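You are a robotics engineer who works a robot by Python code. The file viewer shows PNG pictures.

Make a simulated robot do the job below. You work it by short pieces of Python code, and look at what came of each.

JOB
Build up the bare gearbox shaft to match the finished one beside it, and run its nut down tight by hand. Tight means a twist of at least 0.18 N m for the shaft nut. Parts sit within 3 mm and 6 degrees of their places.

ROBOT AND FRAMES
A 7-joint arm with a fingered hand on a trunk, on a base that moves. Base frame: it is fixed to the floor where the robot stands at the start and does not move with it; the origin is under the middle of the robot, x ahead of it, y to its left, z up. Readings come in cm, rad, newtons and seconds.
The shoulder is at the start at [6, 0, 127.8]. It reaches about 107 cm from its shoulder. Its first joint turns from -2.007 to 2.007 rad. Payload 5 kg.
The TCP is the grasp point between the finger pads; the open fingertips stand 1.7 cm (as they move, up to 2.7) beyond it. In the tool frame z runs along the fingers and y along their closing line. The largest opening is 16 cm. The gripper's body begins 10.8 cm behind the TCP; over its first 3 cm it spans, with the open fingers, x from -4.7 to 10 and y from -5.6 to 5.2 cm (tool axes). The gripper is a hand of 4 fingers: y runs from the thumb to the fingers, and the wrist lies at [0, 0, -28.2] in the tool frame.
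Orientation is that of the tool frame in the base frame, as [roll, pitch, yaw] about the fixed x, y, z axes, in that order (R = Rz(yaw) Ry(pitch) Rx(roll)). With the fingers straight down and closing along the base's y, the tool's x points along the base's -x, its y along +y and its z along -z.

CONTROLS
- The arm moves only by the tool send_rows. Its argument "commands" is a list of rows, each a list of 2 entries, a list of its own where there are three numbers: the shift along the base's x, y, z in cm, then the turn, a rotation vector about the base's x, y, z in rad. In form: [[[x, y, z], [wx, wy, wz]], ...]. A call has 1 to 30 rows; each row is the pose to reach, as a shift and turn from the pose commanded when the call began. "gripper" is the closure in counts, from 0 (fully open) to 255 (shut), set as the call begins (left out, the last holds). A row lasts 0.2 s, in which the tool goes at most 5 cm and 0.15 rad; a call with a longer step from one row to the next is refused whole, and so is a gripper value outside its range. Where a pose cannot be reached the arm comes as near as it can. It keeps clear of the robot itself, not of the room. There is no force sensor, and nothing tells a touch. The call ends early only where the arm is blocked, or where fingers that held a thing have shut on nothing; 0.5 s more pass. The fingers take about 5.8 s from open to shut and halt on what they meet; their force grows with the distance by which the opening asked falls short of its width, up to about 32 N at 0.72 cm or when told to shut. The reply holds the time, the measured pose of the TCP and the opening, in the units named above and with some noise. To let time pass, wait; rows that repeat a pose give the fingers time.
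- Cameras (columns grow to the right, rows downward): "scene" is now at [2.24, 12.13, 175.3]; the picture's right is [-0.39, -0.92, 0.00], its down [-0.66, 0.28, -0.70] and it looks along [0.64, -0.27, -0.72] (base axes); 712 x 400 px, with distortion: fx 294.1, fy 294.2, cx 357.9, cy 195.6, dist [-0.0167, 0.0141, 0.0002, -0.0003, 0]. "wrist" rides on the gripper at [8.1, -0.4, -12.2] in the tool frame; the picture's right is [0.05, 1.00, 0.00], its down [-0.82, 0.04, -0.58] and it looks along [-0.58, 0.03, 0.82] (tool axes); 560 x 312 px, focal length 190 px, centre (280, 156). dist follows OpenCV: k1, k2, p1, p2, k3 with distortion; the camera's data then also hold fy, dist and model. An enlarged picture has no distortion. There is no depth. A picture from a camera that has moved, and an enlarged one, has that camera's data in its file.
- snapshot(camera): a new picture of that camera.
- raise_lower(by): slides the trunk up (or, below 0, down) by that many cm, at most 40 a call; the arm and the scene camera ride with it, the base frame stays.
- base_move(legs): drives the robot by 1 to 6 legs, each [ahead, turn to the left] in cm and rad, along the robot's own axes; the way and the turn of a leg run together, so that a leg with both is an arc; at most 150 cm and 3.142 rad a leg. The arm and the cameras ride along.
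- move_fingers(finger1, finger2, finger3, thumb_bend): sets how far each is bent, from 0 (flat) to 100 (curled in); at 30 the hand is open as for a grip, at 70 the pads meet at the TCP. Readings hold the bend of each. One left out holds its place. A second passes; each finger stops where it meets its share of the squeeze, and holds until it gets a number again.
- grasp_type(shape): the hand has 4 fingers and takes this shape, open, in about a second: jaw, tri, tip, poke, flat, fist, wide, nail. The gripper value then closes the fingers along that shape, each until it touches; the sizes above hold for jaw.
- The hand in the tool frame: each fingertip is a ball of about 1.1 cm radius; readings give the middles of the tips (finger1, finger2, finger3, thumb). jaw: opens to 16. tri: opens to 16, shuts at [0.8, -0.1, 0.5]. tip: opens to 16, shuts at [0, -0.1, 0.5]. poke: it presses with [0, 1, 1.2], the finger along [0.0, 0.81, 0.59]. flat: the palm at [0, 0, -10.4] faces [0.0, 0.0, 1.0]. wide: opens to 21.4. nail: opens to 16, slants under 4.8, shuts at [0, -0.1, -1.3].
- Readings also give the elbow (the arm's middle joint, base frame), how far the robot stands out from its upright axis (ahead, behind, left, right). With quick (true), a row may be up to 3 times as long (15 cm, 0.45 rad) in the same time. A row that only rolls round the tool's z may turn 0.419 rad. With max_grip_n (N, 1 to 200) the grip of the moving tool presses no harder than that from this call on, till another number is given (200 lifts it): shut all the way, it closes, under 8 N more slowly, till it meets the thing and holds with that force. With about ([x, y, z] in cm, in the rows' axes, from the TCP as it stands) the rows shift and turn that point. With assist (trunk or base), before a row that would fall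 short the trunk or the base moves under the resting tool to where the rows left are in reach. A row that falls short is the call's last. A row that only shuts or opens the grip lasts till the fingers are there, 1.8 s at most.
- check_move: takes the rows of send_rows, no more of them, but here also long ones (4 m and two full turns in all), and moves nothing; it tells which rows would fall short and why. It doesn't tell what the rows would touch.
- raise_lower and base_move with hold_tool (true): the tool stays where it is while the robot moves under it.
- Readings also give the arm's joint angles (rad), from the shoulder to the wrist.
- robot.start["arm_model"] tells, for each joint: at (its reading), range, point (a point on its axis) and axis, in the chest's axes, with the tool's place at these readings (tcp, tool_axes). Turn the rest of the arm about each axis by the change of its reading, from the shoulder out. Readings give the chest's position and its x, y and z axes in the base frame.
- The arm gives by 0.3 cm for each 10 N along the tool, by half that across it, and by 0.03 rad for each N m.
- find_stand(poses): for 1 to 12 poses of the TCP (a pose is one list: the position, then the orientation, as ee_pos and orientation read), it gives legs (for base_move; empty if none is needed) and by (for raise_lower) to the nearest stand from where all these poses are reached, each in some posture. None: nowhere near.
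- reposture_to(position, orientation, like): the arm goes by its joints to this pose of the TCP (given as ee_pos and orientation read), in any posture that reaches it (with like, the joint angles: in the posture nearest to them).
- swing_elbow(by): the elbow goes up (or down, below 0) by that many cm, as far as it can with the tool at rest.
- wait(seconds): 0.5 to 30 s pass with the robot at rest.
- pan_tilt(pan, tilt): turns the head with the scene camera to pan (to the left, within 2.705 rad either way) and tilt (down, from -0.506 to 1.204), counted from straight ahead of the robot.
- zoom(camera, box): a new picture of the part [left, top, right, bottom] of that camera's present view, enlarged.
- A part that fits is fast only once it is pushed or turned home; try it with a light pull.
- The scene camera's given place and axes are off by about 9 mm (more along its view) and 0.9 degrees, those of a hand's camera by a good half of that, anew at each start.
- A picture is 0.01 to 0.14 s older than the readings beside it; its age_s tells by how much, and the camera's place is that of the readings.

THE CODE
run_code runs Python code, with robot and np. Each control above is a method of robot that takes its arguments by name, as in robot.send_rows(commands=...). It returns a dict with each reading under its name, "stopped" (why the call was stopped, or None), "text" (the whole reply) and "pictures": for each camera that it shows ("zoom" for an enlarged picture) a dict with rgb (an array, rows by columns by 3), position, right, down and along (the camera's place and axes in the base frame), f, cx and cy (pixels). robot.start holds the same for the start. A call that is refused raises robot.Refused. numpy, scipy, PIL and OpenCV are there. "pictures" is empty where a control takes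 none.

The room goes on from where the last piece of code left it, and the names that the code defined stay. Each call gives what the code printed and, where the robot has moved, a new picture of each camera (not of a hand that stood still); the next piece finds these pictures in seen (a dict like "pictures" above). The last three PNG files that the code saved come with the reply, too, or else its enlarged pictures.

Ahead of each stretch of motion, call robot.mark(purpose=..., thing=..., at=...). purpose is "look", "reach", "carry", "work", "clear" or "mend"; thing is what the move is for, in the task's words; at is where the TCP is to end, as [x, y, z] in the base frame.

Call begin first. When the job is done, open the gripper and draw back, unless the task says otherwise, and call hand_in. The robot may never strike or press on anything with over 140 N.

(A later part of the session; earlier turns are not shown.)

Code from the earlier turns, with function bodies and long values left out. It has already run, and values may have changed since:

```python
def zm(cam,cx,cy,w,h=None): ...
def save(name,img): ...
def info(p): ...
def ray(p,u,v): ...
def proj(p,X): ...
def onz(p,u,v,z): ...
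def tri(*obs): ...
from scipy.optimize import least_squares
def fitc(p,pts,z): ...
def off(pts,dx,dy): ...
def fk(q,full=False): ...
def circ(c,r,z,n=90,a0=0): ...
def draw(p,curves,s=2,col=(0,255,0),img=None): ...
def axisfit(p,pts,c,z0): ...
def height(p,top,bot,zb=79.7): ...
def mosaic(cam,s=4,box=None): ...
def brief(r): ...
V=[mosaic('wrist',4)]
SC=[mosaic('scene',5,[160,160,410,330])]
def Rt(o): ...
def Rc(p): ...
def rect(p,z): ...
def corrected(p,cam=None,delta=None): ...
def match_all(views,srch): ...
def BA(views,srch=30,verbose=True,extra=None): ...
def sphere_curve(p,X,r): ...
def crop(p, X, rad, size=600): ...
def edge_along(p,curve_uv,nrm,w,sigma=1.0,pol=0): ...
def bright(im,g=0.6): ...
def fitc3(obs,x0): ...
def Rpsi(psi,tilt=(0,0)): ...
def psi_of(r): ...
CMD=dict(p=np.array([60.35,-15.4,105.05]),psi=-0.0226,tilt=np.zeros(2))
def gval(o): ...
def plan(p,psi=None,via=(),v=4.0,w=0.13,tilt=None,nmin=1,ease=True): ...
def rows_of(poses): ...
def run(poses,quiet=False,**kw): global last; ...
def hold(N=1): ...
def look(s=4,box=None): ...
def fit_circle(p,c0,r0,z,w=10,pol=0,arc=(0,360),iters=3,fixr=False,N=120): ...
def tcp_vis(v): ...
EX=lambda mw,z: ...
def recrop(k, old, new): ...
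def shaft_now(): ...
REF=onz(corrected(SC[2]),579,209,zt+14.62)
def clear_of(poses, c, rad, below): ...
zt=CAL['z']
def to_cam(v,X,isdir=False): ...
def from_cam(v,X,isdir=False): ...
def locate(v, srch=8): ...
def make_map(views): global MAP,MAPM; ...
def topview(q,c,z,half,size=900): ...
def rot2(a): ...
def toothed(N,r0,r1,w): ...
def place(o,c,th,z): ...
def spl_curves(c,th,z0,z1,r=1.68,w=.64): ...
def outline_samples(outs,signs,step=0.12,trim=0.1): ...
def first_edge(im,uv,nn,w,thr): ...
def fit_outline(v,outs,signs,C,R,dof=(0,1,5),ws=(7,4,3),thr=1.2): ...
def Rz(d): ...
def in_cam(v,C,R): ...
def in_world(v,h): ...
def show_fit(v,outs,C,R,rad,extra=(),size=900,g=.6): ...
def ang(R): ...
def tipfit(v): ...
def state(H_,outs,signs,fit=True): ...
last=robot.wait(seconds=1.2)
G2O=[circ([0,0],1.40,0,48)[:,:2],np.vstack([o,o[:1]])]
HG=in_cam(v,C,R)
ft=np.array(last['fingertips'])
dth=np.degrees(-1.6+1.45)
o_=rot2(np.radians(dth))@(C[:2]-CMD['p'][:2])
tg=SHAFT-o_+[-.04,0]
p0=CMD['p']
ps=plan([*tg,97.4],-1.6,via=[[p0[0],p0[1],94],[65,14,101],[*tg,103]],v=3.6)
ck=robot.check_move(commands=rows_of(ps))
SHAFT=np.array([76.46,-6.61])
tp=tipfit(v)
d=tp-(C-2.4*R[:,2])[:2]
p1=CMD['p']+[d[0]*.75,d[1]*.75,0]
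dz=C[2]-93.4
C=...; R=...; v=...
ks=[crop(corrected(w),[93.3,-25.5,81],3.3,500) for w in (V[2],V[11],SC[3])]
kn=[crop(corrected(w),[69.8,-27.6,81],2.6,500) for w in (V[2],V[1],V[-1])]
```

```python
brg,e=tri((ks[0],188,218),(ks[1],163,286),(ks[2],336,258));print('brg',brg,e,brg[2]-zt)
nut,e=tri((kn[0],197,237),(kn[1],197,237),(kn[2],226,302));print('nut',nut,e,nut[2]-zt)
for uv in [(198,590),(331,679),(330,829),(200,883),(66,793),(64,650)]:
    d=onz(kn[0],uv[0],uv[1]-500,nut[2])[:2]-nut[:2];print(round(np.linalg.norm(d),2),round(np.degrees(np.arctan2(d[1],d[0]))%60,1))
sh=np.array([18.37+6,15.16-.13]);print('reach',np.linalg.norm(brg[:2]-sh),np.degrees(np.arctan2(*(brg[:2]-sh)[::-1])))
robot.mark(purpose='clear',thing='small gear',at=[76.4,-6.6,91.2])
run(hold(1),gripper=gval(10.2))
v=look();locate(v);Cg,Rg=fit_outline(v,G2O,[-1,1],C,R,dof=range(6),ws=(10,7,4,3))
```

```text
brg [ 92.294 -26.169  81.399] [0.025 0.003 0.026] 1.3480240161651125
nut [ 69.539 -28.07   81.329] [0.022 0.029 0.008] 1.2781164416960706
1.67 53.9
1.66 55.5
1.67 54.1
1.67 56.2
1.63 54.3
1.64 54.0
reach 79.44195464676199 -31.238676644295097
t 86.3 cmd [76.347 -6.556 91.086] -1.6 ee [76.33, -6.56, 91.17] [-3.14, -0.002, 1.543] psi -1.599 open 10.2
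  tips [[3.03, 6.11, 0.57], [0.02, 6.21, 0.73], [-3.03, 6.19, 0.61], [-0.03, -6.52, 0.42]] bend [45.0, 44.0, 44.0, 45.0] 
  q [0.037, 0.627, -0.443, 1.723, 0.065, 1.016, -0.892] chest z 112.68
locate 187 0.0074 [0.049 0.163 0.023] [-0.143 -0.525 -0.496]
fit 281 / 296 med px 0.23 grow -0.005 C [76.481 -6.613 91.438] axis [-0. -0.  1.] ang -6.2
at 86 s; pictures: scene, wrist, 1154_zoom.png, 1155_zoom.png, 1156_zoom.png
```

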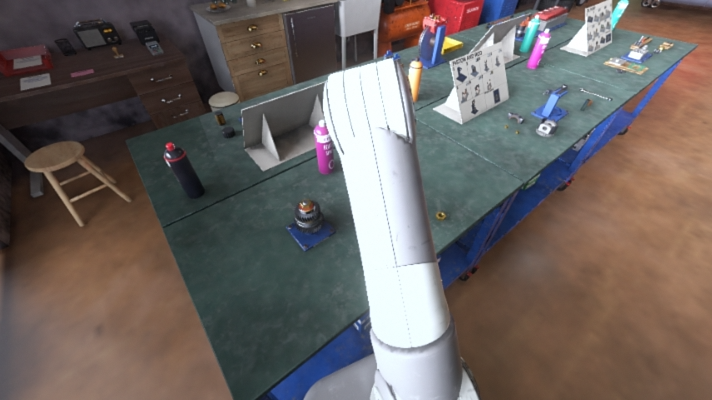

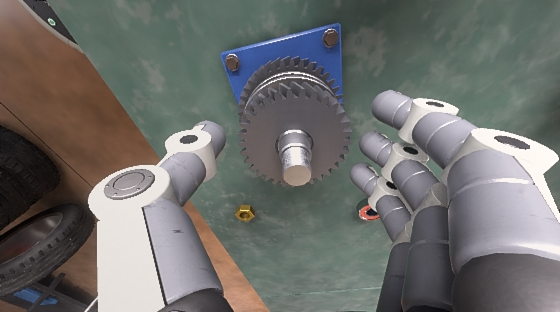

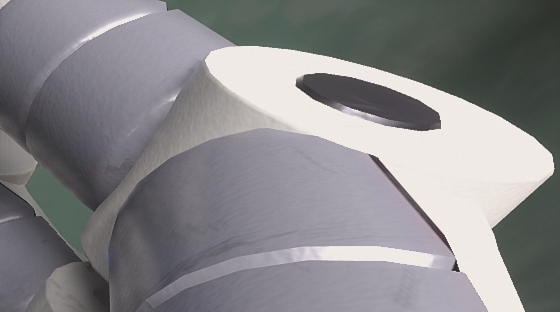

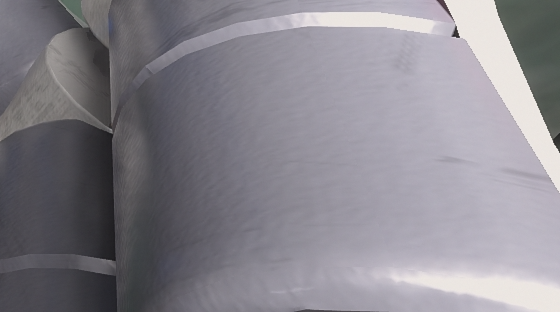

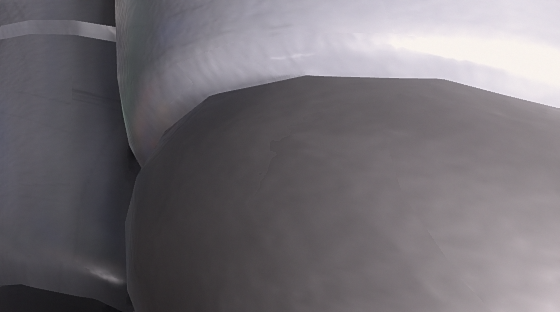

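```python
u_=(brg[:2]-sh)/np.linalg.norm(brg[:2]-sh);tb=brg[:2]-1.25*u_
ps=plan([*(tb-.3*u_),86.5],-2.115,via=[[76.35,-6.56,101],[87,-21,100]],v=3.6)
print(np.array([p for p,_,_ in ps]))
ck=robot.check_move(commands=rows_of(ps+[(np.array([*tb,81.7]),-2.115,CMD['tilt'])]));print(ck['text'])
if 'every row' in ck['text']:
    robot.mark(purpose='reach',thing='bearing',at=[tb[0],tb[1],81.8])
    run(ps,gripper=gval(9.2));v=look();locate(v);q=corrected(v)
    k=crop(q,brg,3.2,900)
    x,e=fit_circle(k,brg,2.08,zt+1.35,w=14);print(x,e,tcp_vis(v)[0])
    save('a.png',draw(k,[circ(x,x[2],zt+1.35),circ(x,2.5,zt+1.3),circ(x,1.1,zt+1.3),circ(x,1.1,zt+.1)],s=1))
```

```text
[[ 76.42   -6.655  92.447]
 [ 77.065  -7.526  94.935]
 [ 78.68   -9.694  96.967]
 [ 80.679 -12.355  97.683]
 [ 82.736 -15.067  97.419]
 [ 84.723 -17.657  96.414]
 [ 86.574 -20.032  94.798]
 [ 88.231 -22.115  92.655]
 [ 89.646 -23.839  90.066]
 [ 90.576 -24.925  87.735]
 [ 90.969 -25.365  86.5  ]]
every row is in reach
fingertips at the last pose, as now bent (base frame): [[98.1, -26.2, 81.2], [96.6, -28.8, 81.1], [95.0, -31.4, 81.2], [85.8, -22.3, 81.4]]
t 89.6 cmd [ 90.969 -25.365  86.5  ] -2.115 ee [91.17, -25.39, 86.68] [3.141, -0.005, 1.028] psi -2.114 open 9.12
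  tips [[3.05, 5.59, 0.58], [0.01, 5.57, 0.7], [-3.03, 5.68, 0.56], [0.01, -5.8, 0.38]] bend [47.0, 47.0, 47.0, 48.0] 
  q [0.429, 1.379, -0.522, 0.375, -0.009, 1.726, -0.625] chest z 112.68
locate 122 0.0072 [-0.083  0.064 -0.006] [ 1.74   0.582 -0.414]
[ 92.307 -26.165   2.052] 0.0057942460542455 [ 91.441 -25.356  86.645]
at 90 s; pictures: scene, wrist, a.png
```

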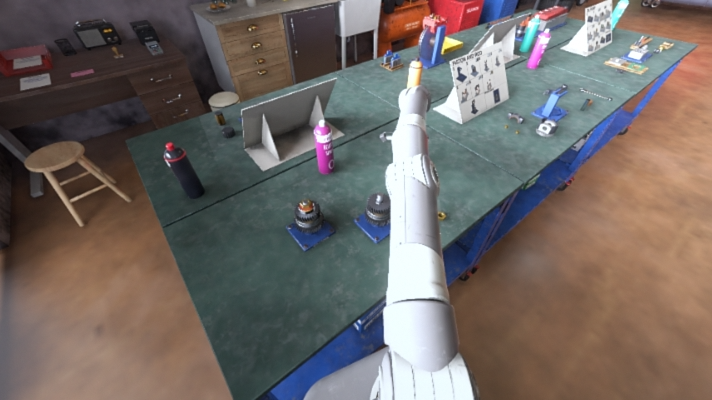

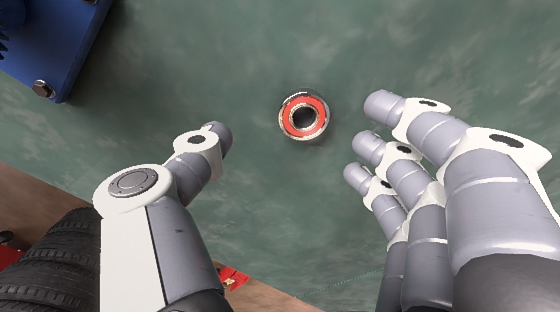

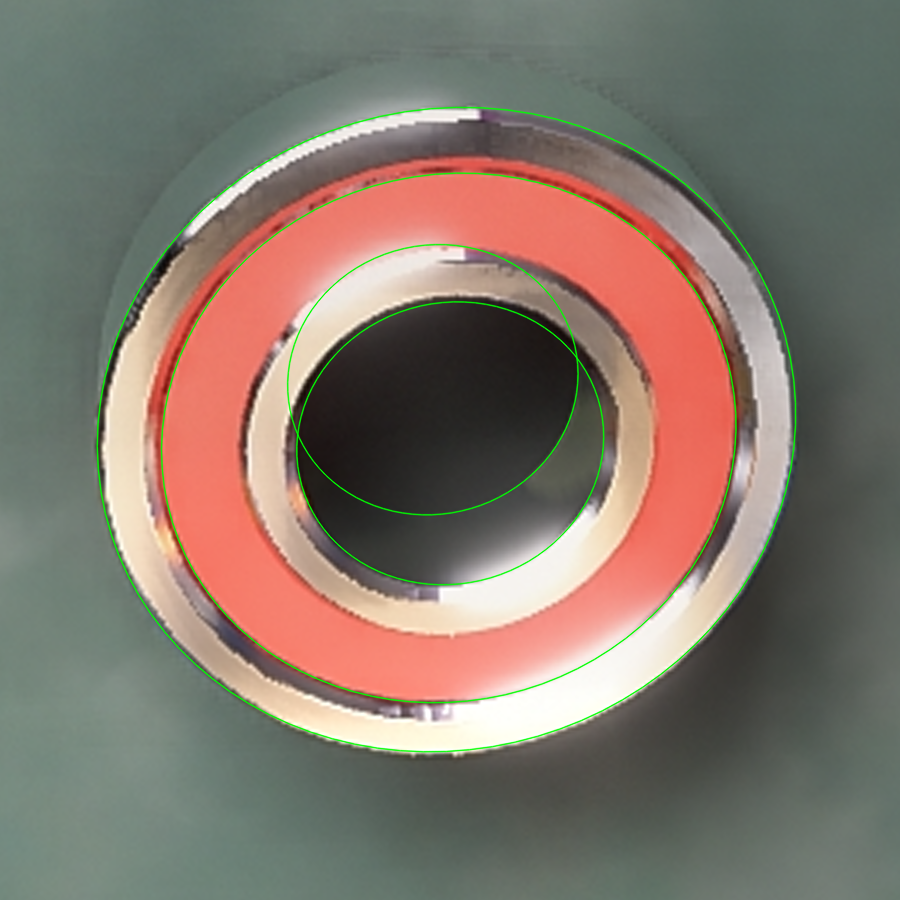

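```python
BRO=[circ([0,0],1.47,0,60)[:,:2],circ([0,0],2.055,0,80)[:,:2]]
C,R=fit_outline(v,BRO,[-1,1],[*x[:2],zt+1.35],np.eye(3),thr=3,ws=(5,4,3))
p1=CMD['p']+[-.12+.1,-.2-.06,0];p1[2]=81.68
run(plan(p1,v=1.5))
v=look();locate(v)
C,R=fit_outline(v,BRO,[-1,1],C,R,thr=3,ws=(7,4,3),dof=(0,1,2,3,4));P,Rtool=tcp_vis(v);print(P,Rtool.T@(C-P))
tips=np.array(v['r']['fingertips'])@Rtool.T+P;q=corrected(v)
save('a.png',show_fit(v,BRO,C,R,8,[sphere_curve(q,x_,r_) for x_,r_ in zip(tips,(1.1,1.1,1.1,1.3))],g=1))
```

```text
fit 140 / 140 med px 0.36 grow -0.02 C [ 92.304 -26.146  81.401] axis [0. 0. 1.] ang -0.04
t 90.9 cmd [ 90.949 -25.625  81.68 ] -2.115 ee [91.1, -25.75, 81.85] [3.139, -0.005, 1.028] psi -2.114 open 9.12
  tips [[3.05, 5.59, 0.58], [0.01, 5.57, 0.7], [-3.03, 5.68, 0.56], [0.01, -5.8, 0.38]] bend [47.0, 47.0, 47.0, 48.0] 
  q [0.44, 1.443, -0.501, 0.365, 0.016, 1.648, -0.592] chest z 112.69
locate 84 0.011 [-0.074  0.266 -0.007] [ 0.439  0.222 -1.402]
fit 140 / 140 med px 0.23 grow -0.019 C [ 92.302 -26.131  81.437] axis [-0.001  0.002  1.   ] ang -0.04
[ 91.259 -25.657  81.855] [0.13  1.138 0.419]
at 91 s; pictures: scene, wrist, a.png
```

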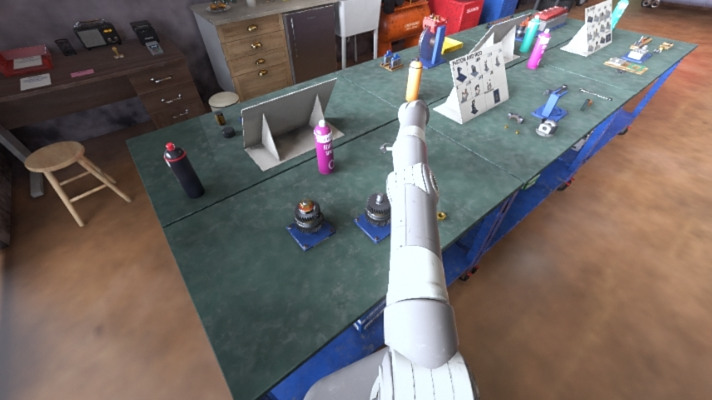

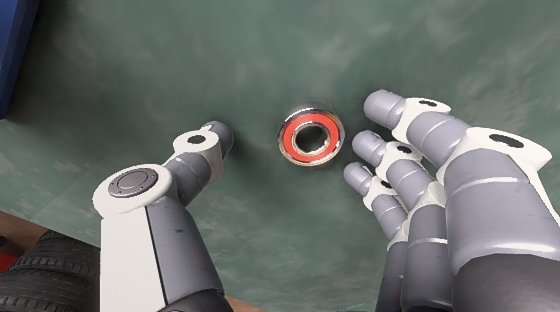

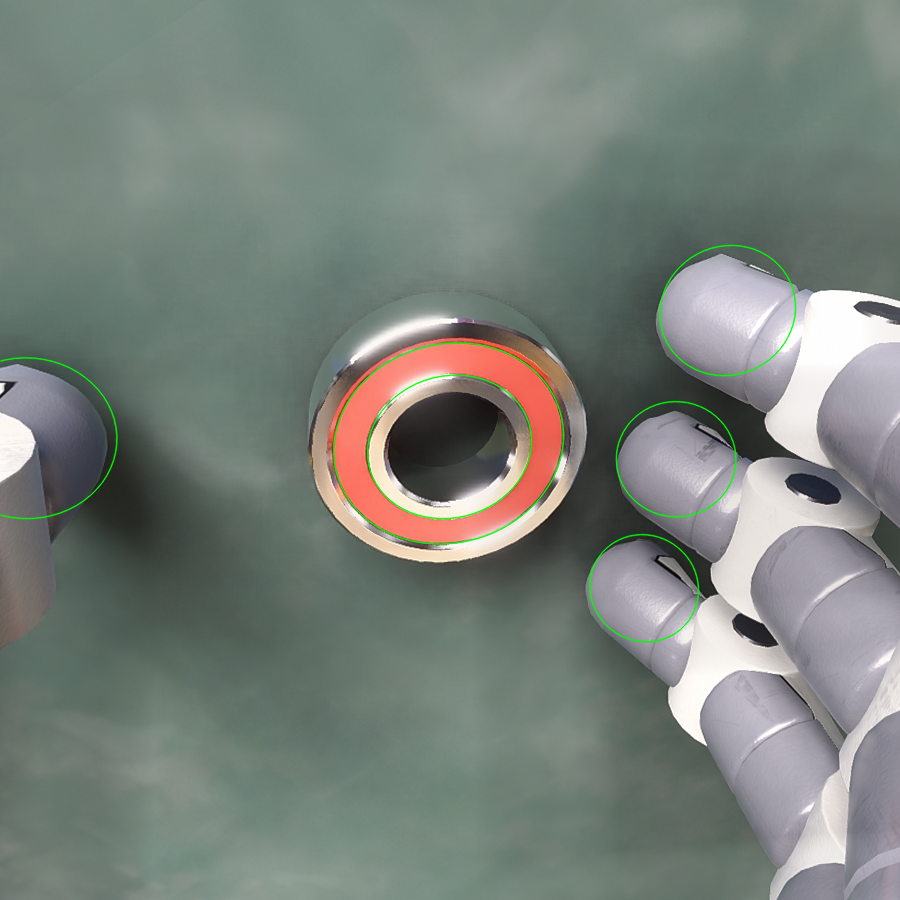

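```python
run(hold(1),gripper=255,max_grip_n=14)
v=look();locate(v);q=corrected(v)
def red_center(v,z,near):
    q=corrected(v);im=topview(q,near,z,4,400).astype(int)
    m=(im[...,0]>150)&(im[...,0]-im[...,1]>60)&(im[...,0]-im[...,2]>60)&(abs(im[...,1]-im[...,2])<45);ys,xs_=np.nonzero(m)
    P=np.c_[near[0]+(xs_+.5-200)*.02,near[1]-(ys+.5-200)*.02]
    return least_squares(lambda c:np.linalg.norm(P-c,axis=1)-1.77,P.mean(0),loss='soft_l1',f_scale=.3).x
c_=red_center(v,C[2],C)
C,R=fit_outline(v,BRO,[-1,1],[*c_,C[2]],R,thr=3,ws=(9,6,4,3),dof=(0,1,2,3,4));P,Rtool=tcp_vis(v);print(P,Rtool.T@(C-P))
save('a.png',show_fit(v,BRO,C,R,7,g=1))
```

```text
t 95.4 cmd [ 90.949 -25.625  81.68 ] -2.115 ee [91.11, -25.79, 81.83] [3.139, -0.005, 1.028] psi -2.114 open 3.1
  tips [[3.0, 2.34, 0.62], [0.1, 4.06, 0.55], [-2.97, 1.08, 0.58], [0.01, -2.9, 0.4]] bend [63.0, 55.0, 70.0, 62.0] 
  q [0.443, 1.45, -0.503, 0.351, 0.014, 1.655, -0.593] chest z 112.68
locate 69 0.0095 [-0.071  0.268 -0.013] [ 0.457  0.431 -1.482]
fit 140 / 140 med px 0.21 grow -0.019 C [ 91.879 -25.883  81.43 ] axis [0.004 0.009 1.   ] ang -0.04
[ 91.282 -25.705  81.838] [0.154 0.603 0.409]
at 95 s; pictures: scene, wrist, a.png
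```

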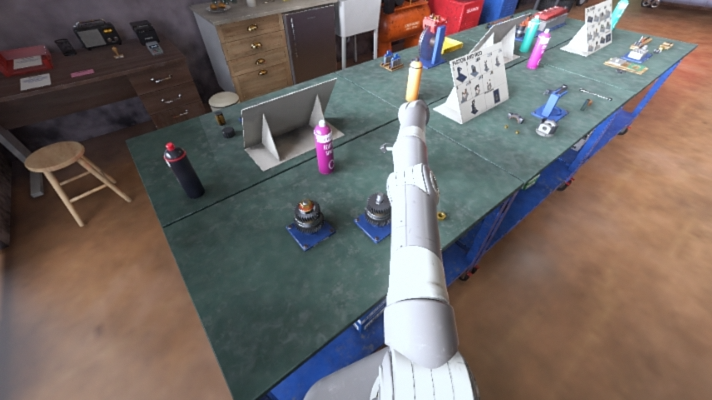

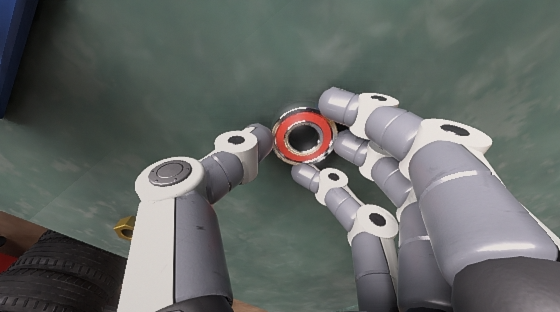

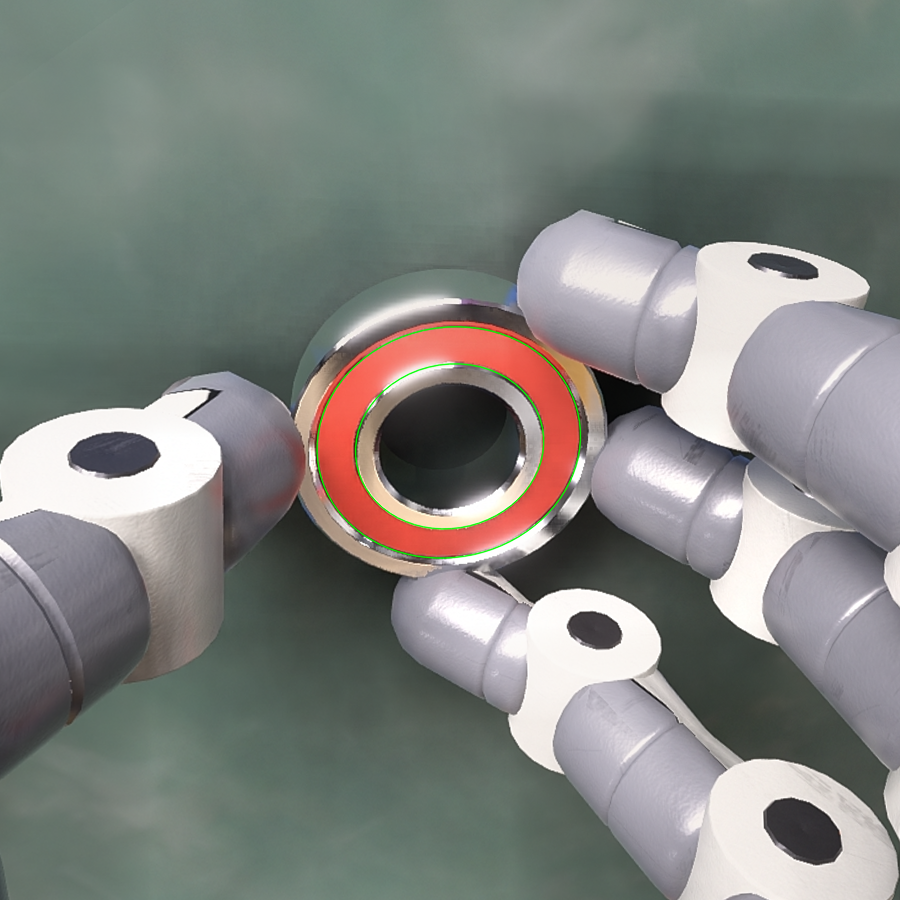

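```python
HB=in_cam(v,C,R)
def bstate():
    global HB
    v=look();locate(v);C,R=in_world(v,HB);print('rigid',C,R[:,2]);C0=C.copy()
    C,R=fit_outline(v,BRO,[-1,1],C,R,thr=3,ws=(8,5,3),dof=(0,1,2,3,4))
    return v,C,R,np.linalg.norm(C-C0)
robot.mark(purpose='carry',thing='bearing',at=[75.9,-6.6,93.2])
p0=CMD['p'].copy()
run(plan(p0+[-.3,.2,2.4],via=[p0+[0,0,1.2]],v=.9))
v,C,R,slip=bstate();print('slip',slip)
if slip<.12 and R[2,2]>.9995:
    HB=in_cam(v,C,R);dpsi=-1.3-CMD['psi']
    o_=rot2(dpsi)@(C[:2]-tcp_vis(v)[0][:2]);tg=SHAFT-o_-[.25,0];print(tg)
    p0=CMD['p']
    ps=plan([*tg,97.0],-1.3,via=[[p0[0]-1.5,p0[1]+1.2,94],[82,-13,101],[*tg,102]],v=3.0)
    print(np.array([p for p,_,_ in ps])[-7:])
    ck=robot.check_move(commands=rows_of(ps));print(ck['text'])
    if 'every row' in ck['text']:
        run(ps);v,C,R,slip=bstate();print('slip',slip)
save('a.png',show_fit(v,BRO,C,R,5,[circ(SHAFT,.8,94.68)],g=1))
```

```text
t 96.7 cmd [ 90.649 -25.425  84.08 ] -2.115 ee [90.85, -25.58, 84.2] [3.141, -0.005, 1.028] psi -2.114 open 3.02
  tips [[2.98, 2.5, 0.74], [0.1, 4.06, 0.55], [-3.02, 0.97, 0.61], [0.01, -2.9, 0.4]] bend [63.0, 55.0, 70.0, 62.0] 
  q [0.424, 1.382, -0.501, 0.435, 0.01, 1.648, -0.607] chest z 112.68
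locate 82 0.0082 [0.018 0.145 0.064] [-1.295 -0.719 -0.51 ]
rigid [ 91.684 -25.696  83.775] [0.005 0.008 1.   ]
fit 140 / 140 med px 0.26 grow -0.018 C [ 91.716 -25.703  83.735] axis [0.018 0.014 1.   ] ang -0.03
slip 0.05127475208270887
[75.647 -6.942]
[[ 83.845 -16.613  97.007]
 [ 82.272 -14.6    98.241]
 [ 80.594 -12.52   99.192]
 [ 78.807 -10.391  99.747]
 [ 76.941  -8.289  99.541]
 [ 75.79   -7.083  98.11 ]
 [ 75.647  -6.942  97.   ]]
every row is in reach
fingertips at the last pose, as now bent (base frame): [[77.3, -3.5, 96.4], [79.7, -5.9, 96.5], [77.5, -9.7, 96.5], [73.0, -7.8, 96.7]]
t 99.8 cmd [75.647 -6.942 97.   ] -1.3 ee [75.74, -7.09, 97.1] [-3.139, 0.0, 1.842] psi -1.3 open 3.02
  tips [[2.98, 2.34, 0.68], [0.1, 4.06, 0.55], [-2.97, 1.09, 0.66], [-0.01, -2.7, 0.46]] bend [63.0, 55.0, 70.0, 62.0] 
  q [0.072, 0.524, -0.405, 1.702, -0.07, 1.133, -1.166] chest z 112.73
locate 190 0.0071 [0.093 0.024 0.063] [-1.144  0.786  1.673]
rigid [76.482 -6.641 96.581] [0.004 0.029 1.   ]
fit 140 / 140 med px 0.25 grow -0.018 C [76.494 -6.638 96.57 ] axis [0.022 0.024 0.999] ang 46.54
slip 0.016554200965743636
at 100 s; pictures: scene, wrist, a.png
```

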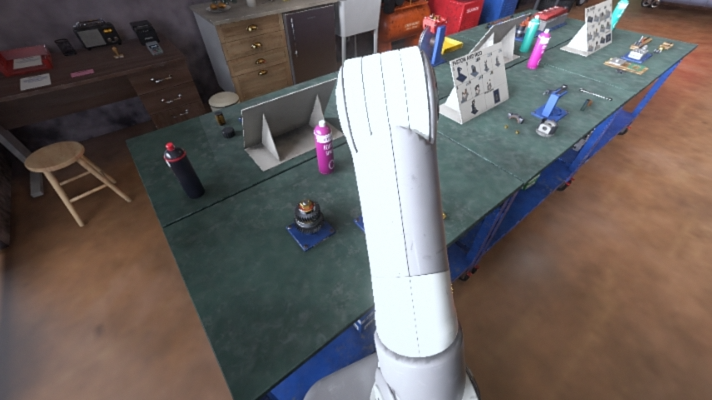

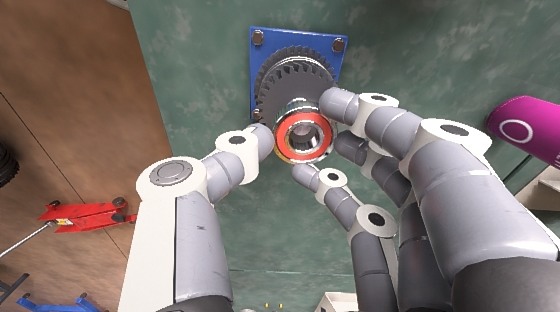

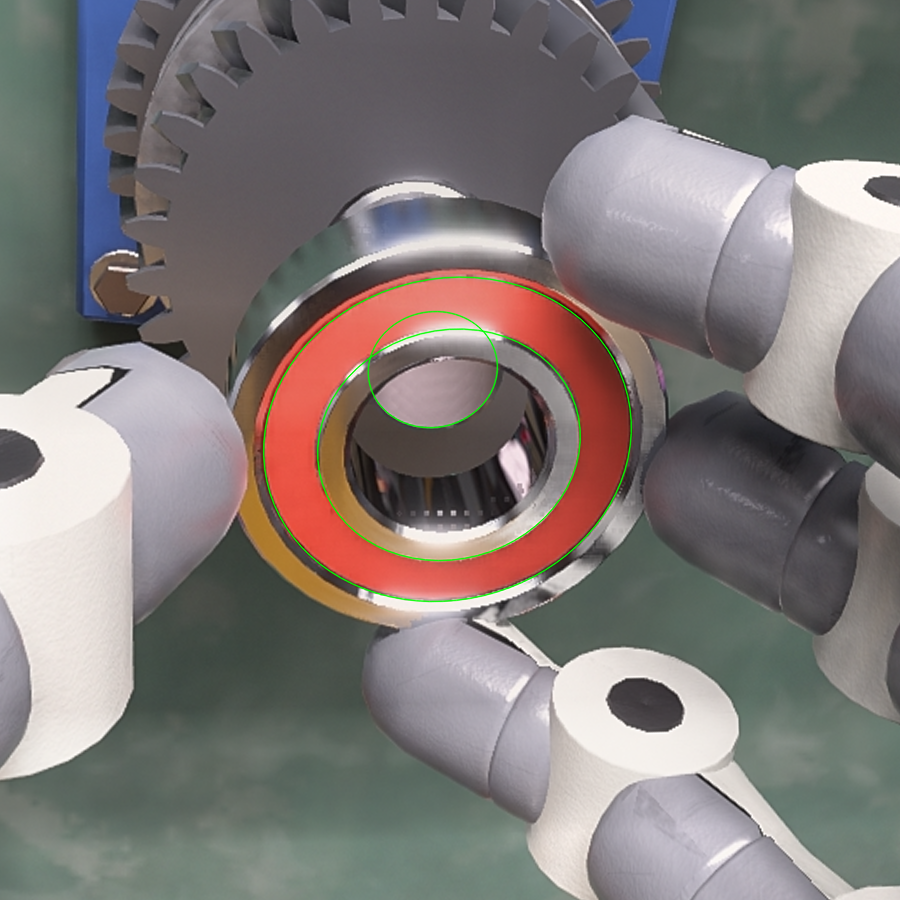

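```python
HB=in_cam(v,C,R)
p1=CMD['p']+[-.04,.01,-2.05]
ps=plan(p1,v=.6,tilt=[.024,-.02]);ps=[(p,a_,np.array([.024,-.02])*min(1,(i+1)/2)) for i,(p,a_,_) in enumerate(ps)]
run(ps);v,C,R,slip=bstate();tp=tipfit(v);d=tp-(C-1.35*R[:,2])[:2];print('slip',slip,'off',d)
save('a.png',show_fit(v,BRO,C,R,4,[circ(SHAFT,.8,94.68)],g=1))
```

```text
t 101.2 cmd [75.607 -6.932 94.95 ] -1.3 ee [75.76, -6.98, 94.91] [3.113, -0.014, 1.84] psi -1.302 open 3.02
  tips [[2.98, 2.34, 0.68], [0.1, 4.06, 0.55], [-2.97, 1.09, 0.66], [-0.01, -2.7, 0.46]] bend [63.0, 55.0, 70.0, 62.0] 
  q [0.105, 0.543, -0.38, 1.73, -0.005, 1.065, -1.189] chest z 112.73
locate 198 0.0065 [-0.018  0.118 -0.021] [ 1.168  0.251 -0.028]
rigid [76.567 -6.664 94.525] [-0.004  0.001  1.   ]
fit 140 / 140 med px 0.25 grow -0.017 C [76.569 -6.668 94.519] axis [-0.004  0.005  1.   ] ang 46.56
tip [76.461 -6.616  0.805] 0.0029
slip 0.007621480041031691 off [-0.114  0.059]
at 101 s; pictures: scene, wrist, a.png
```

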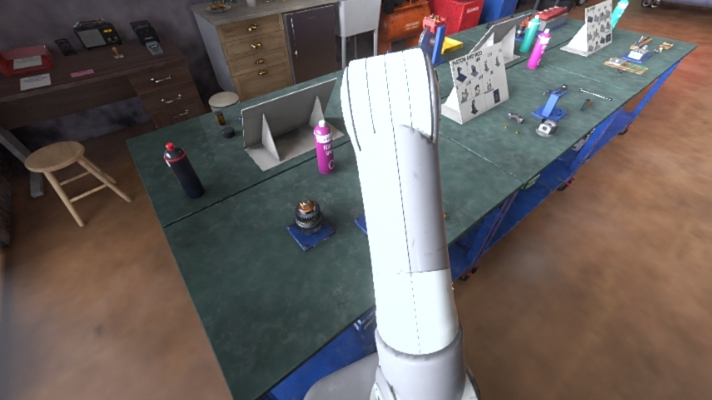

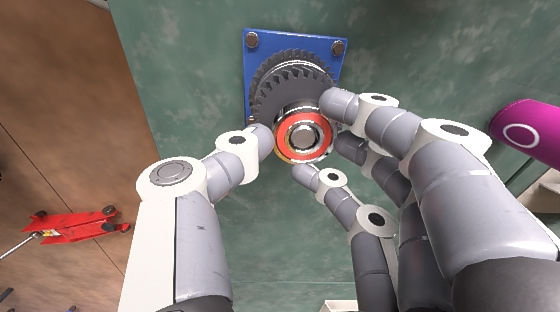

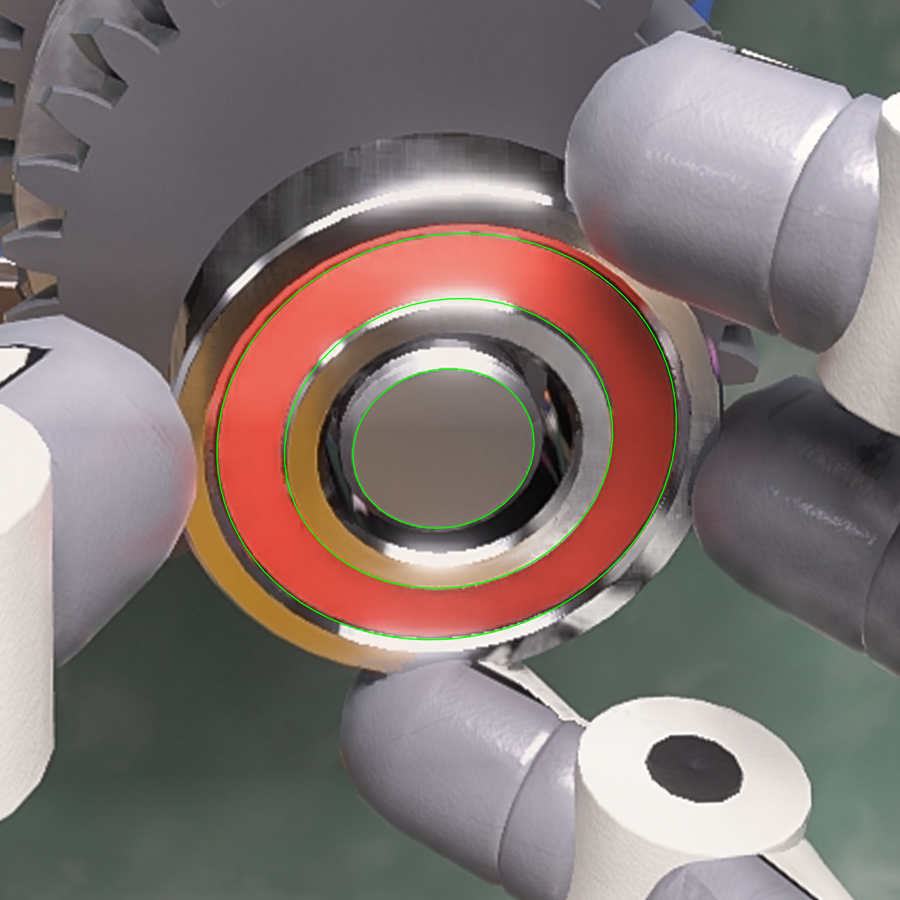

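```python
HB=in_cam(v,C,R)
p1=CMD['p']+[d[0]*.85,d[1]*.85,0]
run([(p1+[0,0,-z],CMD['psi'],CMD['tilt']) for z in (.05,.2,.45,.72)])
v,C,R,slip=bstate();tp=tipfit(v);d=tp-(C-1.35*R[:,2])[:2];print('slip',slip,'off',d)
if C[2]<93.97 and slip<.08 and R[2,2]>.9995:
    run(plan(CMD['p']+[0,0,92.78-C[2]],v=.4))
    v,C,R,slip=bstate();tp=tipfit(v);print('slip',slip)
save('a.png',show_fit(v,BRO,C,R,4,[circ(SHAFT,.8,94.68)],g=1))
```

```text
t 102.4 cmd [75.51  -6.882 94.23 ] -1.3 ee [75.78, -7.02, 94.43] [3.113, -0.012, 1.842] psi -1.3 open 3.03
  tips [[2.99, 2.45, 0.59], [0.03, 3.99, 0.56], [-2.97, 1.09, 0.66], [0.0, -2.79, 0.43]] bend [63.0, 55.0, 70.0, 62.0] 
  q [0.106, 0.545, -0.377, 1.74, 0.005, 1.045, -1.185] chest z 112.73
locate 193 0.0064 [ 0.004  0.001 -0.023] [ 0.303 -1.916 -0.454]
rigid [76.419 -6.591 93.986] [-0.006  0.005  1.   ]
fit 140 / 140 med px 0.28 grow -0.017 C [76.396 -6.609 94.016] axis [-0.036 -0.001  0.999] ang 46.54
tip [76.479 -6.626  0.819] 0.0069
slip 0.04203315861373575 off [ 0.034 -0.018]
at 102 s; pictures: scene, wrist, a.png
```

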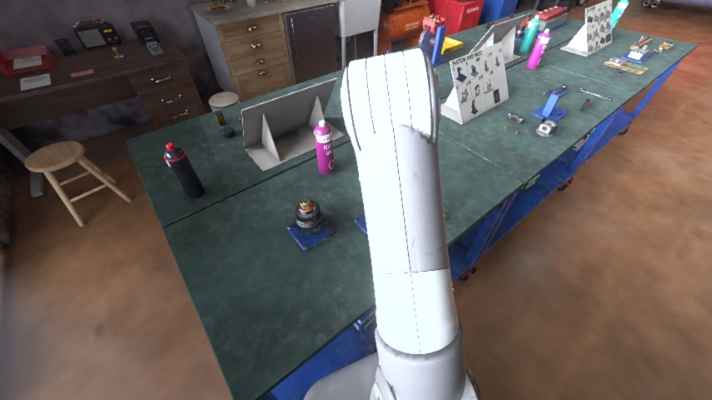

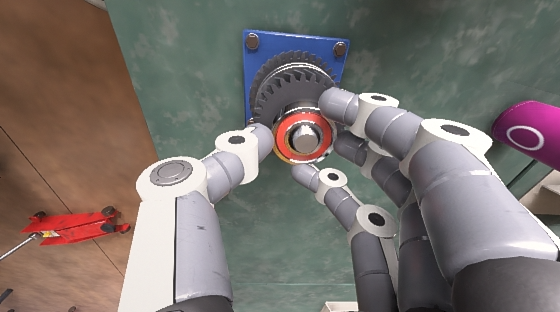

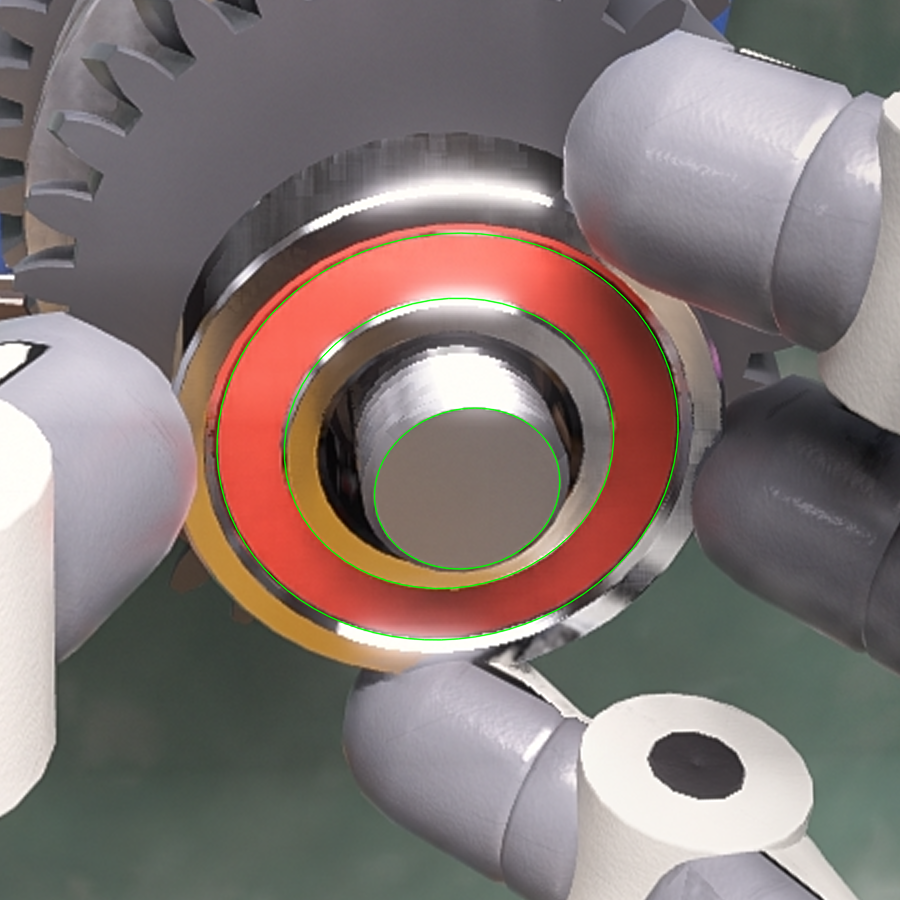

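```python
HB=in_cam(v,C,R)
robot.mark(purpose='work',thing='bearing',at=[75.7,-6.9,93.2])
run(plan(CMD['p']+[.075,-.01,-.12],tilt=[.024,.008],nmin=3,ease=False))
v,C,R,slip=bstate();tp=tipfit(v);d=SHAFT-(C-1.35*R[:,2])[:2];print('slip',slip,'off',d,tcp_vis(v)[0])
save('a.png',show_fit(v,BRO,C,R,4,[circ(SHAFT,.8,94.68)],g=1))
```

```text
t 103.2 cmd [75.585 -6.892 94.11 ] -1.3 ee [75.62, -7.01, 94.03] [3.139, -0.022, 1.84] psi -1.302 open 3.02
  tips [[2.99, 2.45, 0.59], [0.03, 3.99, 0.56], [-2.97, 1.09, 0.66], [0.0, -2.79, 0.43]] bend [63.0, 55.0, 70.0, 62.0] 
  q [0.103, 0.565, -0.38, 1.716, -0.016, 1.08, -1.183] chest z 112.73
locate 193 0.0072 [ 0.032 -0.061  0.005] [-0.583  0.821  1.487]
rigid [76.423 -6.631 93.703] [-0.009 -0.003  1.   ]
fit 140 / 140 med px 0.3 grow -0.018 C [76.44  -6.627 93.682] axis [-0.002 -0.005  1.   ] ang 46.47
tip [76.475 -6.641  0.824] 0.0071
slip 0.026823421490572333 off [0.017 0.01 ] [75.868 -6.952 94.132]
at 103 s; pictures: scene, wrist, a.png
```

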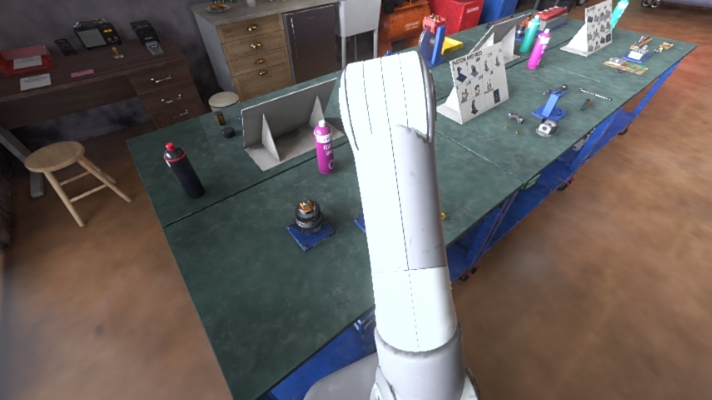

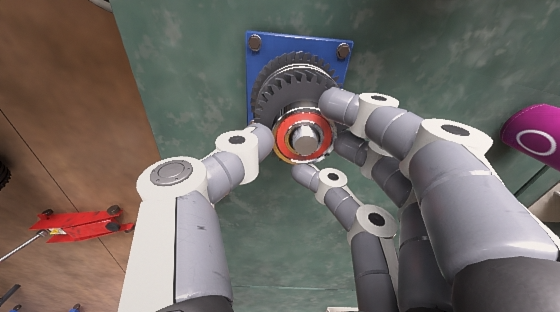

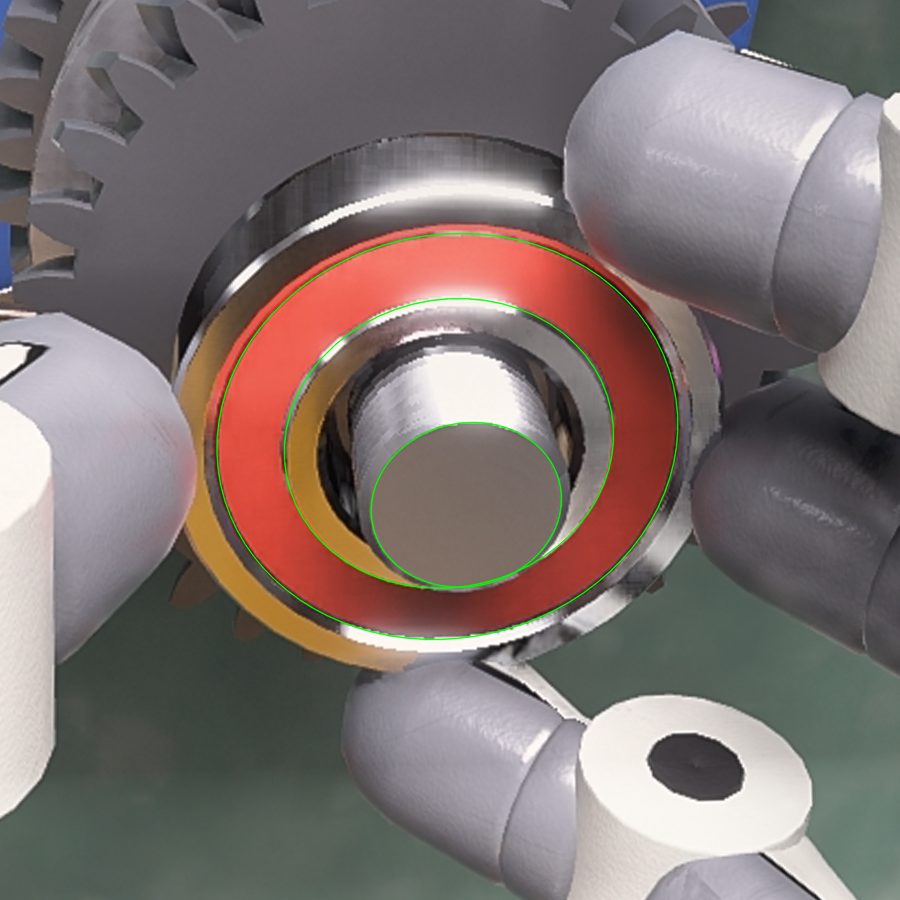

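```python
HB=in_cam(v,C,R)
run(plan(CMD['p']+[.01,0,-1.05],v=.35))
v,C,R,slip=bstate();tp=tipfit(v);d=SHAFT-(C-1.35*R[:,2])[:2];print('slip',slip,'off',d,tcp_vis(v)[0])
save('a.png',show_fit(v,BRO,C,R,4,[circ(SHAFT,.8,94.68)],g=1))
```

```text
t 104.4 cmd [75.595 -6.892 93.06 ] -1.3 ee [75.65, -7.02, 93.25] [-3.141, -0.025, 1.841] psi -1.301 open 3.02
  tips [[2.99, 2.45, 0.59], [0.03, 3.99, 0.56], [-3.02, 1.12, 0.6], [0.0, -2.79, 0.43]] bend [63.0, 55.0, 70.0, 62.0] 
  q [0.106, 0.581, -0.375, 1.716, -0.009, 1.068, -1.182] chest z 112.73
locate 187 0.0071 [-0.032  0.051  0.015] [-0.107  0.907  1.104]
rigid [76.46  -6.617 92.882] [ 0.002 -0.005  1.   ]
fit 124 / 140 med px 0.19 grow -0.019 C [76.447 -6.604 92.899] axis [ 0.008 -0.013  1.   ] ang 46.55
tip [76.489 -6.623  0.822] 0.0092
slip 0.024379363706653907 off [ 0.023 -0.023] [75.89  -6.942 93.334]
at 104 s; pictures: scene, wrist, a.png
```

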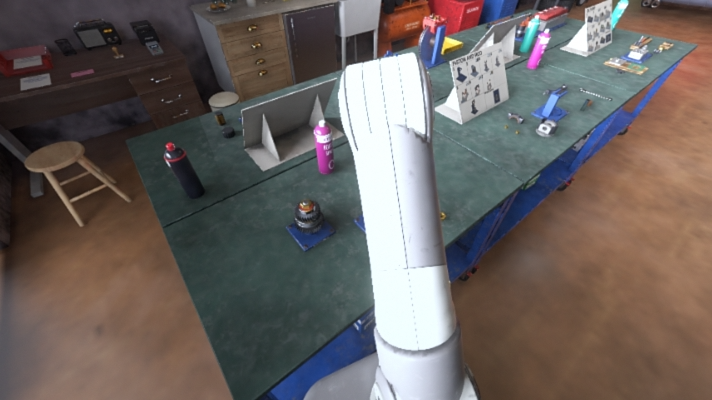

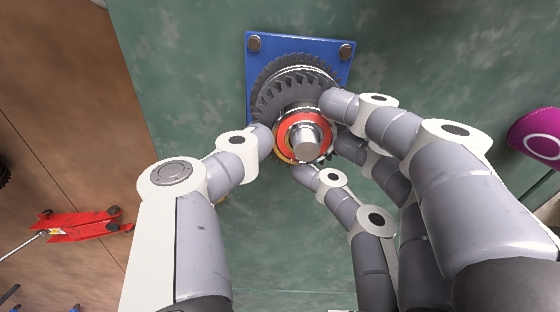

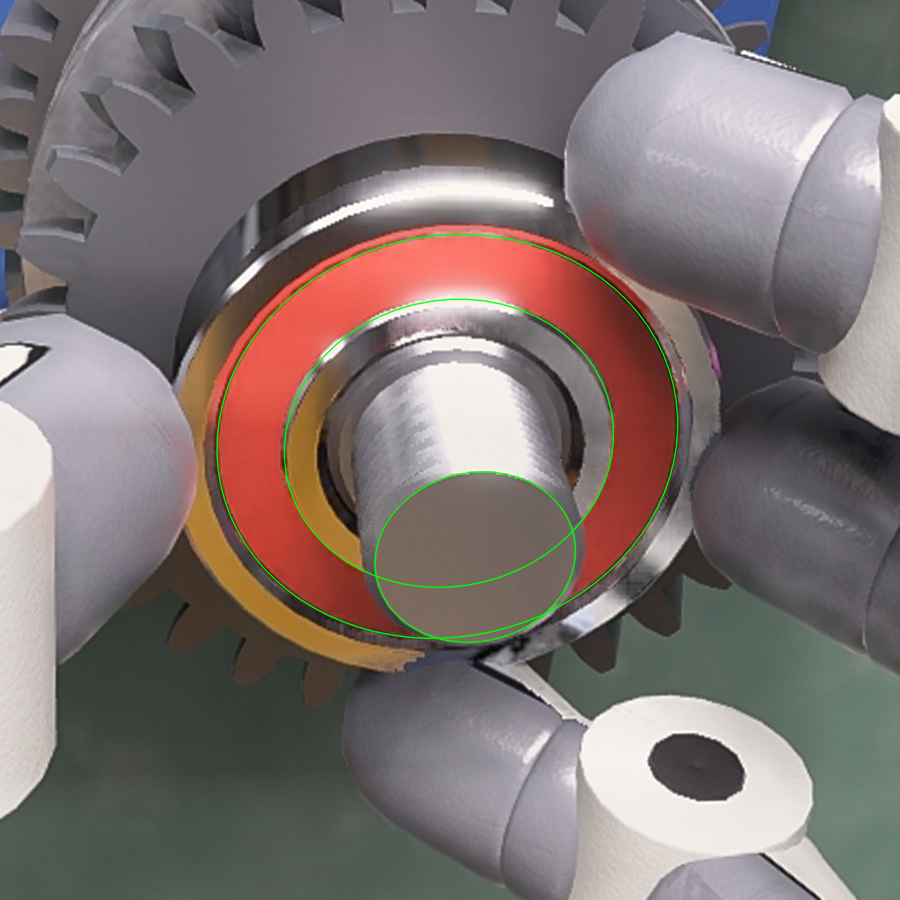

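```python
robot.mark(purpose='clear',thing='bearing',at=[75.7,-7.2,96.8])
ps=hold(3)+plan([75.6,-7.2,96.8],v=2.0,tilt=[0,0])
run(ps,gripper=gval(9.0))
v=look();locate(v);Cb,Rb=fit_outline(v,BRO,[-1,1],[*SHAFT,92.83],np.eye(3),thr=3,ws=(6,4,3),dof=(0,1,2,3,4))
im1=show_fit(v,BRO,Cb,Rb,5,[circ(SHAFT,.8,94.68)],g=1,size=700)
robot.mark(purpose='reach',thing='shaft nut',at=[nut[0],nut[1],81.8])
last=robot.grasp_type(shape='tip');print(last['fingertips'],last['opening'],last['ee_pos'])
ps=plan([nut[0]-.1,nut[1]+.05,85.5],np.radians(-5.3),via=[[74.5,-12,99.5],[70,-27,97]],v=2.0)
ck=robot.check_move(commands=rows_of(ps));print(len(ps),ck['text'],clear_of(ps[5:],np.r_[SHAFT,0],13.5,0))
print(np.array([p for p,_,_ in ps]))
save('a.png',im1)
```

```text
t 106.9 cmd [75.6 -7.2 96.8] -1.3 ee [75.7, -7.15, 96.77] [3.138, -0.001, 1.841] psi -1.301 open 8.98
  tips [[2.99, 5.54, 0.62], [-0.01, 5.55, 0.64], [-3.07, 5.57, 0.59], [-0.02, -5.89, 0.42]] bend [48.0, 47.0, 47.0, 47.0] 
  q [0.065, 0.529, -0.424, 1.705, -0.047, 1.126, -1.183] chest z 112.67
locate 291 0.0059 [-0.096  0.105 -0.037] [-0.093  0.577  1.495]
fit 129 / 140 med px 0.19 grow -0.019 C [76.433 -6.571 92.866] axis [-0.006  0.007  1.   ] ang 0.0
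[[2.93, 11.94, -0.96], [-0.03, 9.04, 0.57], [-3.0, 11.88, -1.01], [-0.04, -8.89, 0.43]] 16.04 [75.7, -7.15, 96.74]
16 every row is in reach
fingertips at the last pose, as now bent (base frame): [[67.6, -16.0, 86.6], [70.4, -19.1, 85.0], [73.6, -16.6, 86.6], [68.7, -37.1, 85.1]] 0.6857113153473591
[[ 75.437  -7.884  97.123]
 [ 75.069  -9.328  97.541]
 [ 74.57  -11.184  97.77 ]
 [ 74.052 -13.05   97.764]
 [ 73.524 -14.902  97.569]
 [ 72.995 -16.728  97.201]
 [ 72.47  -18.513  96.665]
 [ 71.955 -20.241  95.957]
 [ 71.456 -21.888  95.07 ]
 [ 70.983 -23.424  93.992]
 [ 70.548 -24.811  92.715]
 [ 70.164 -26.002  91.238]
 [ 69.848 -26.947  89.58 ]
 [ 69.612 -27.611  87.778]
 [ 69.483 -27.93   86.268]
 [ 69.439 -28.02   85.5  ]]
at 108 s; pictures: scene, wrist, a.png
```

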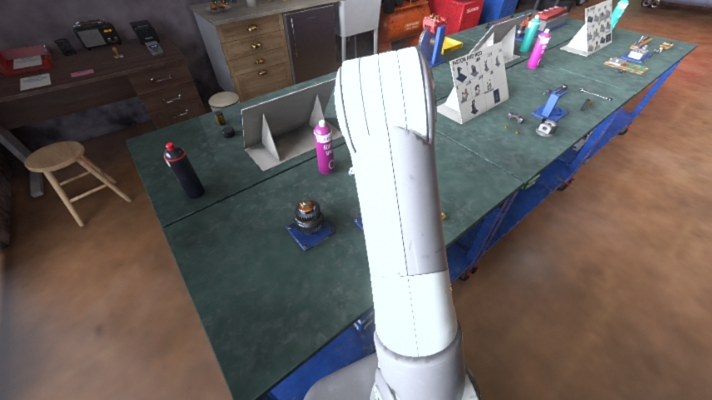

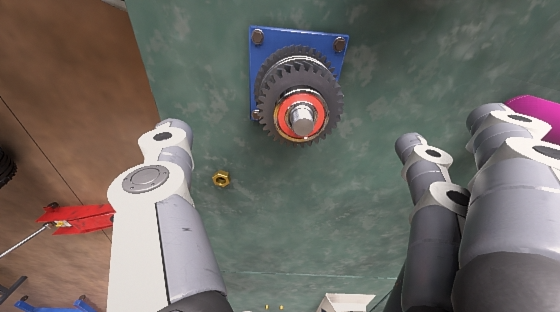

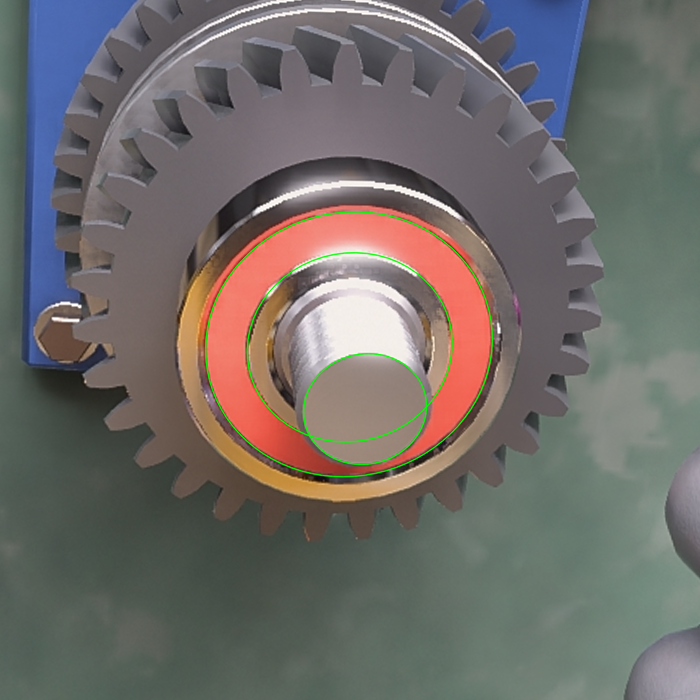

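```python
run(ps,gripper=gval(5.0))
v=look();locate(v)
hexo=circ([0,0],1.62,0,6)[:,:2];NUO=[circ([0,0],1.0,0,40)[:,:2],hexo]
C,R=fit_outline(v,NUO,[-1,1],[nut[0],nut[1],zt+1.3],Rz(54.7),thr=2);P,Rtool=tcp_vis(v);print(P,Rtool.T@(C-P))
save('a.png',show_fit(v,NUO,C,R,2.6,g=1))
```

```text
t 111.5 cmd [ 69.439 -28.02   85.5  ] -0.093 ee [69.54, -28.14, 85.56] [3.139, 0.001, 3.043] psi -0.099 open 5.05
  tips [[2.99, 12.39, -1.52], [-0.02, 3.51, 0.75], [-3.01, 12.52, -1.5], [0.03, -3.75, 0.43]] bend [2.0, 58.0, 2.0, 57.0] 
  q [0.653, 0.805, -0.131, 1.494, -0.138, 0.995, -2.59] chest z 112.71
locate 293 0.0068 [ 0.041 -0.045  0.043] [0.359 0.862 0.898]
fit 110 / 112 med px 0.37 grow 0.014 C [ 69.545 -28.028  81.351] axis [0. 0. 1.] ang 54.43
[ 69.578 -28.147  85.61 ] [0.043 0.112 4.259]
at 112 s; pictures: scene, wrist, a.png
```

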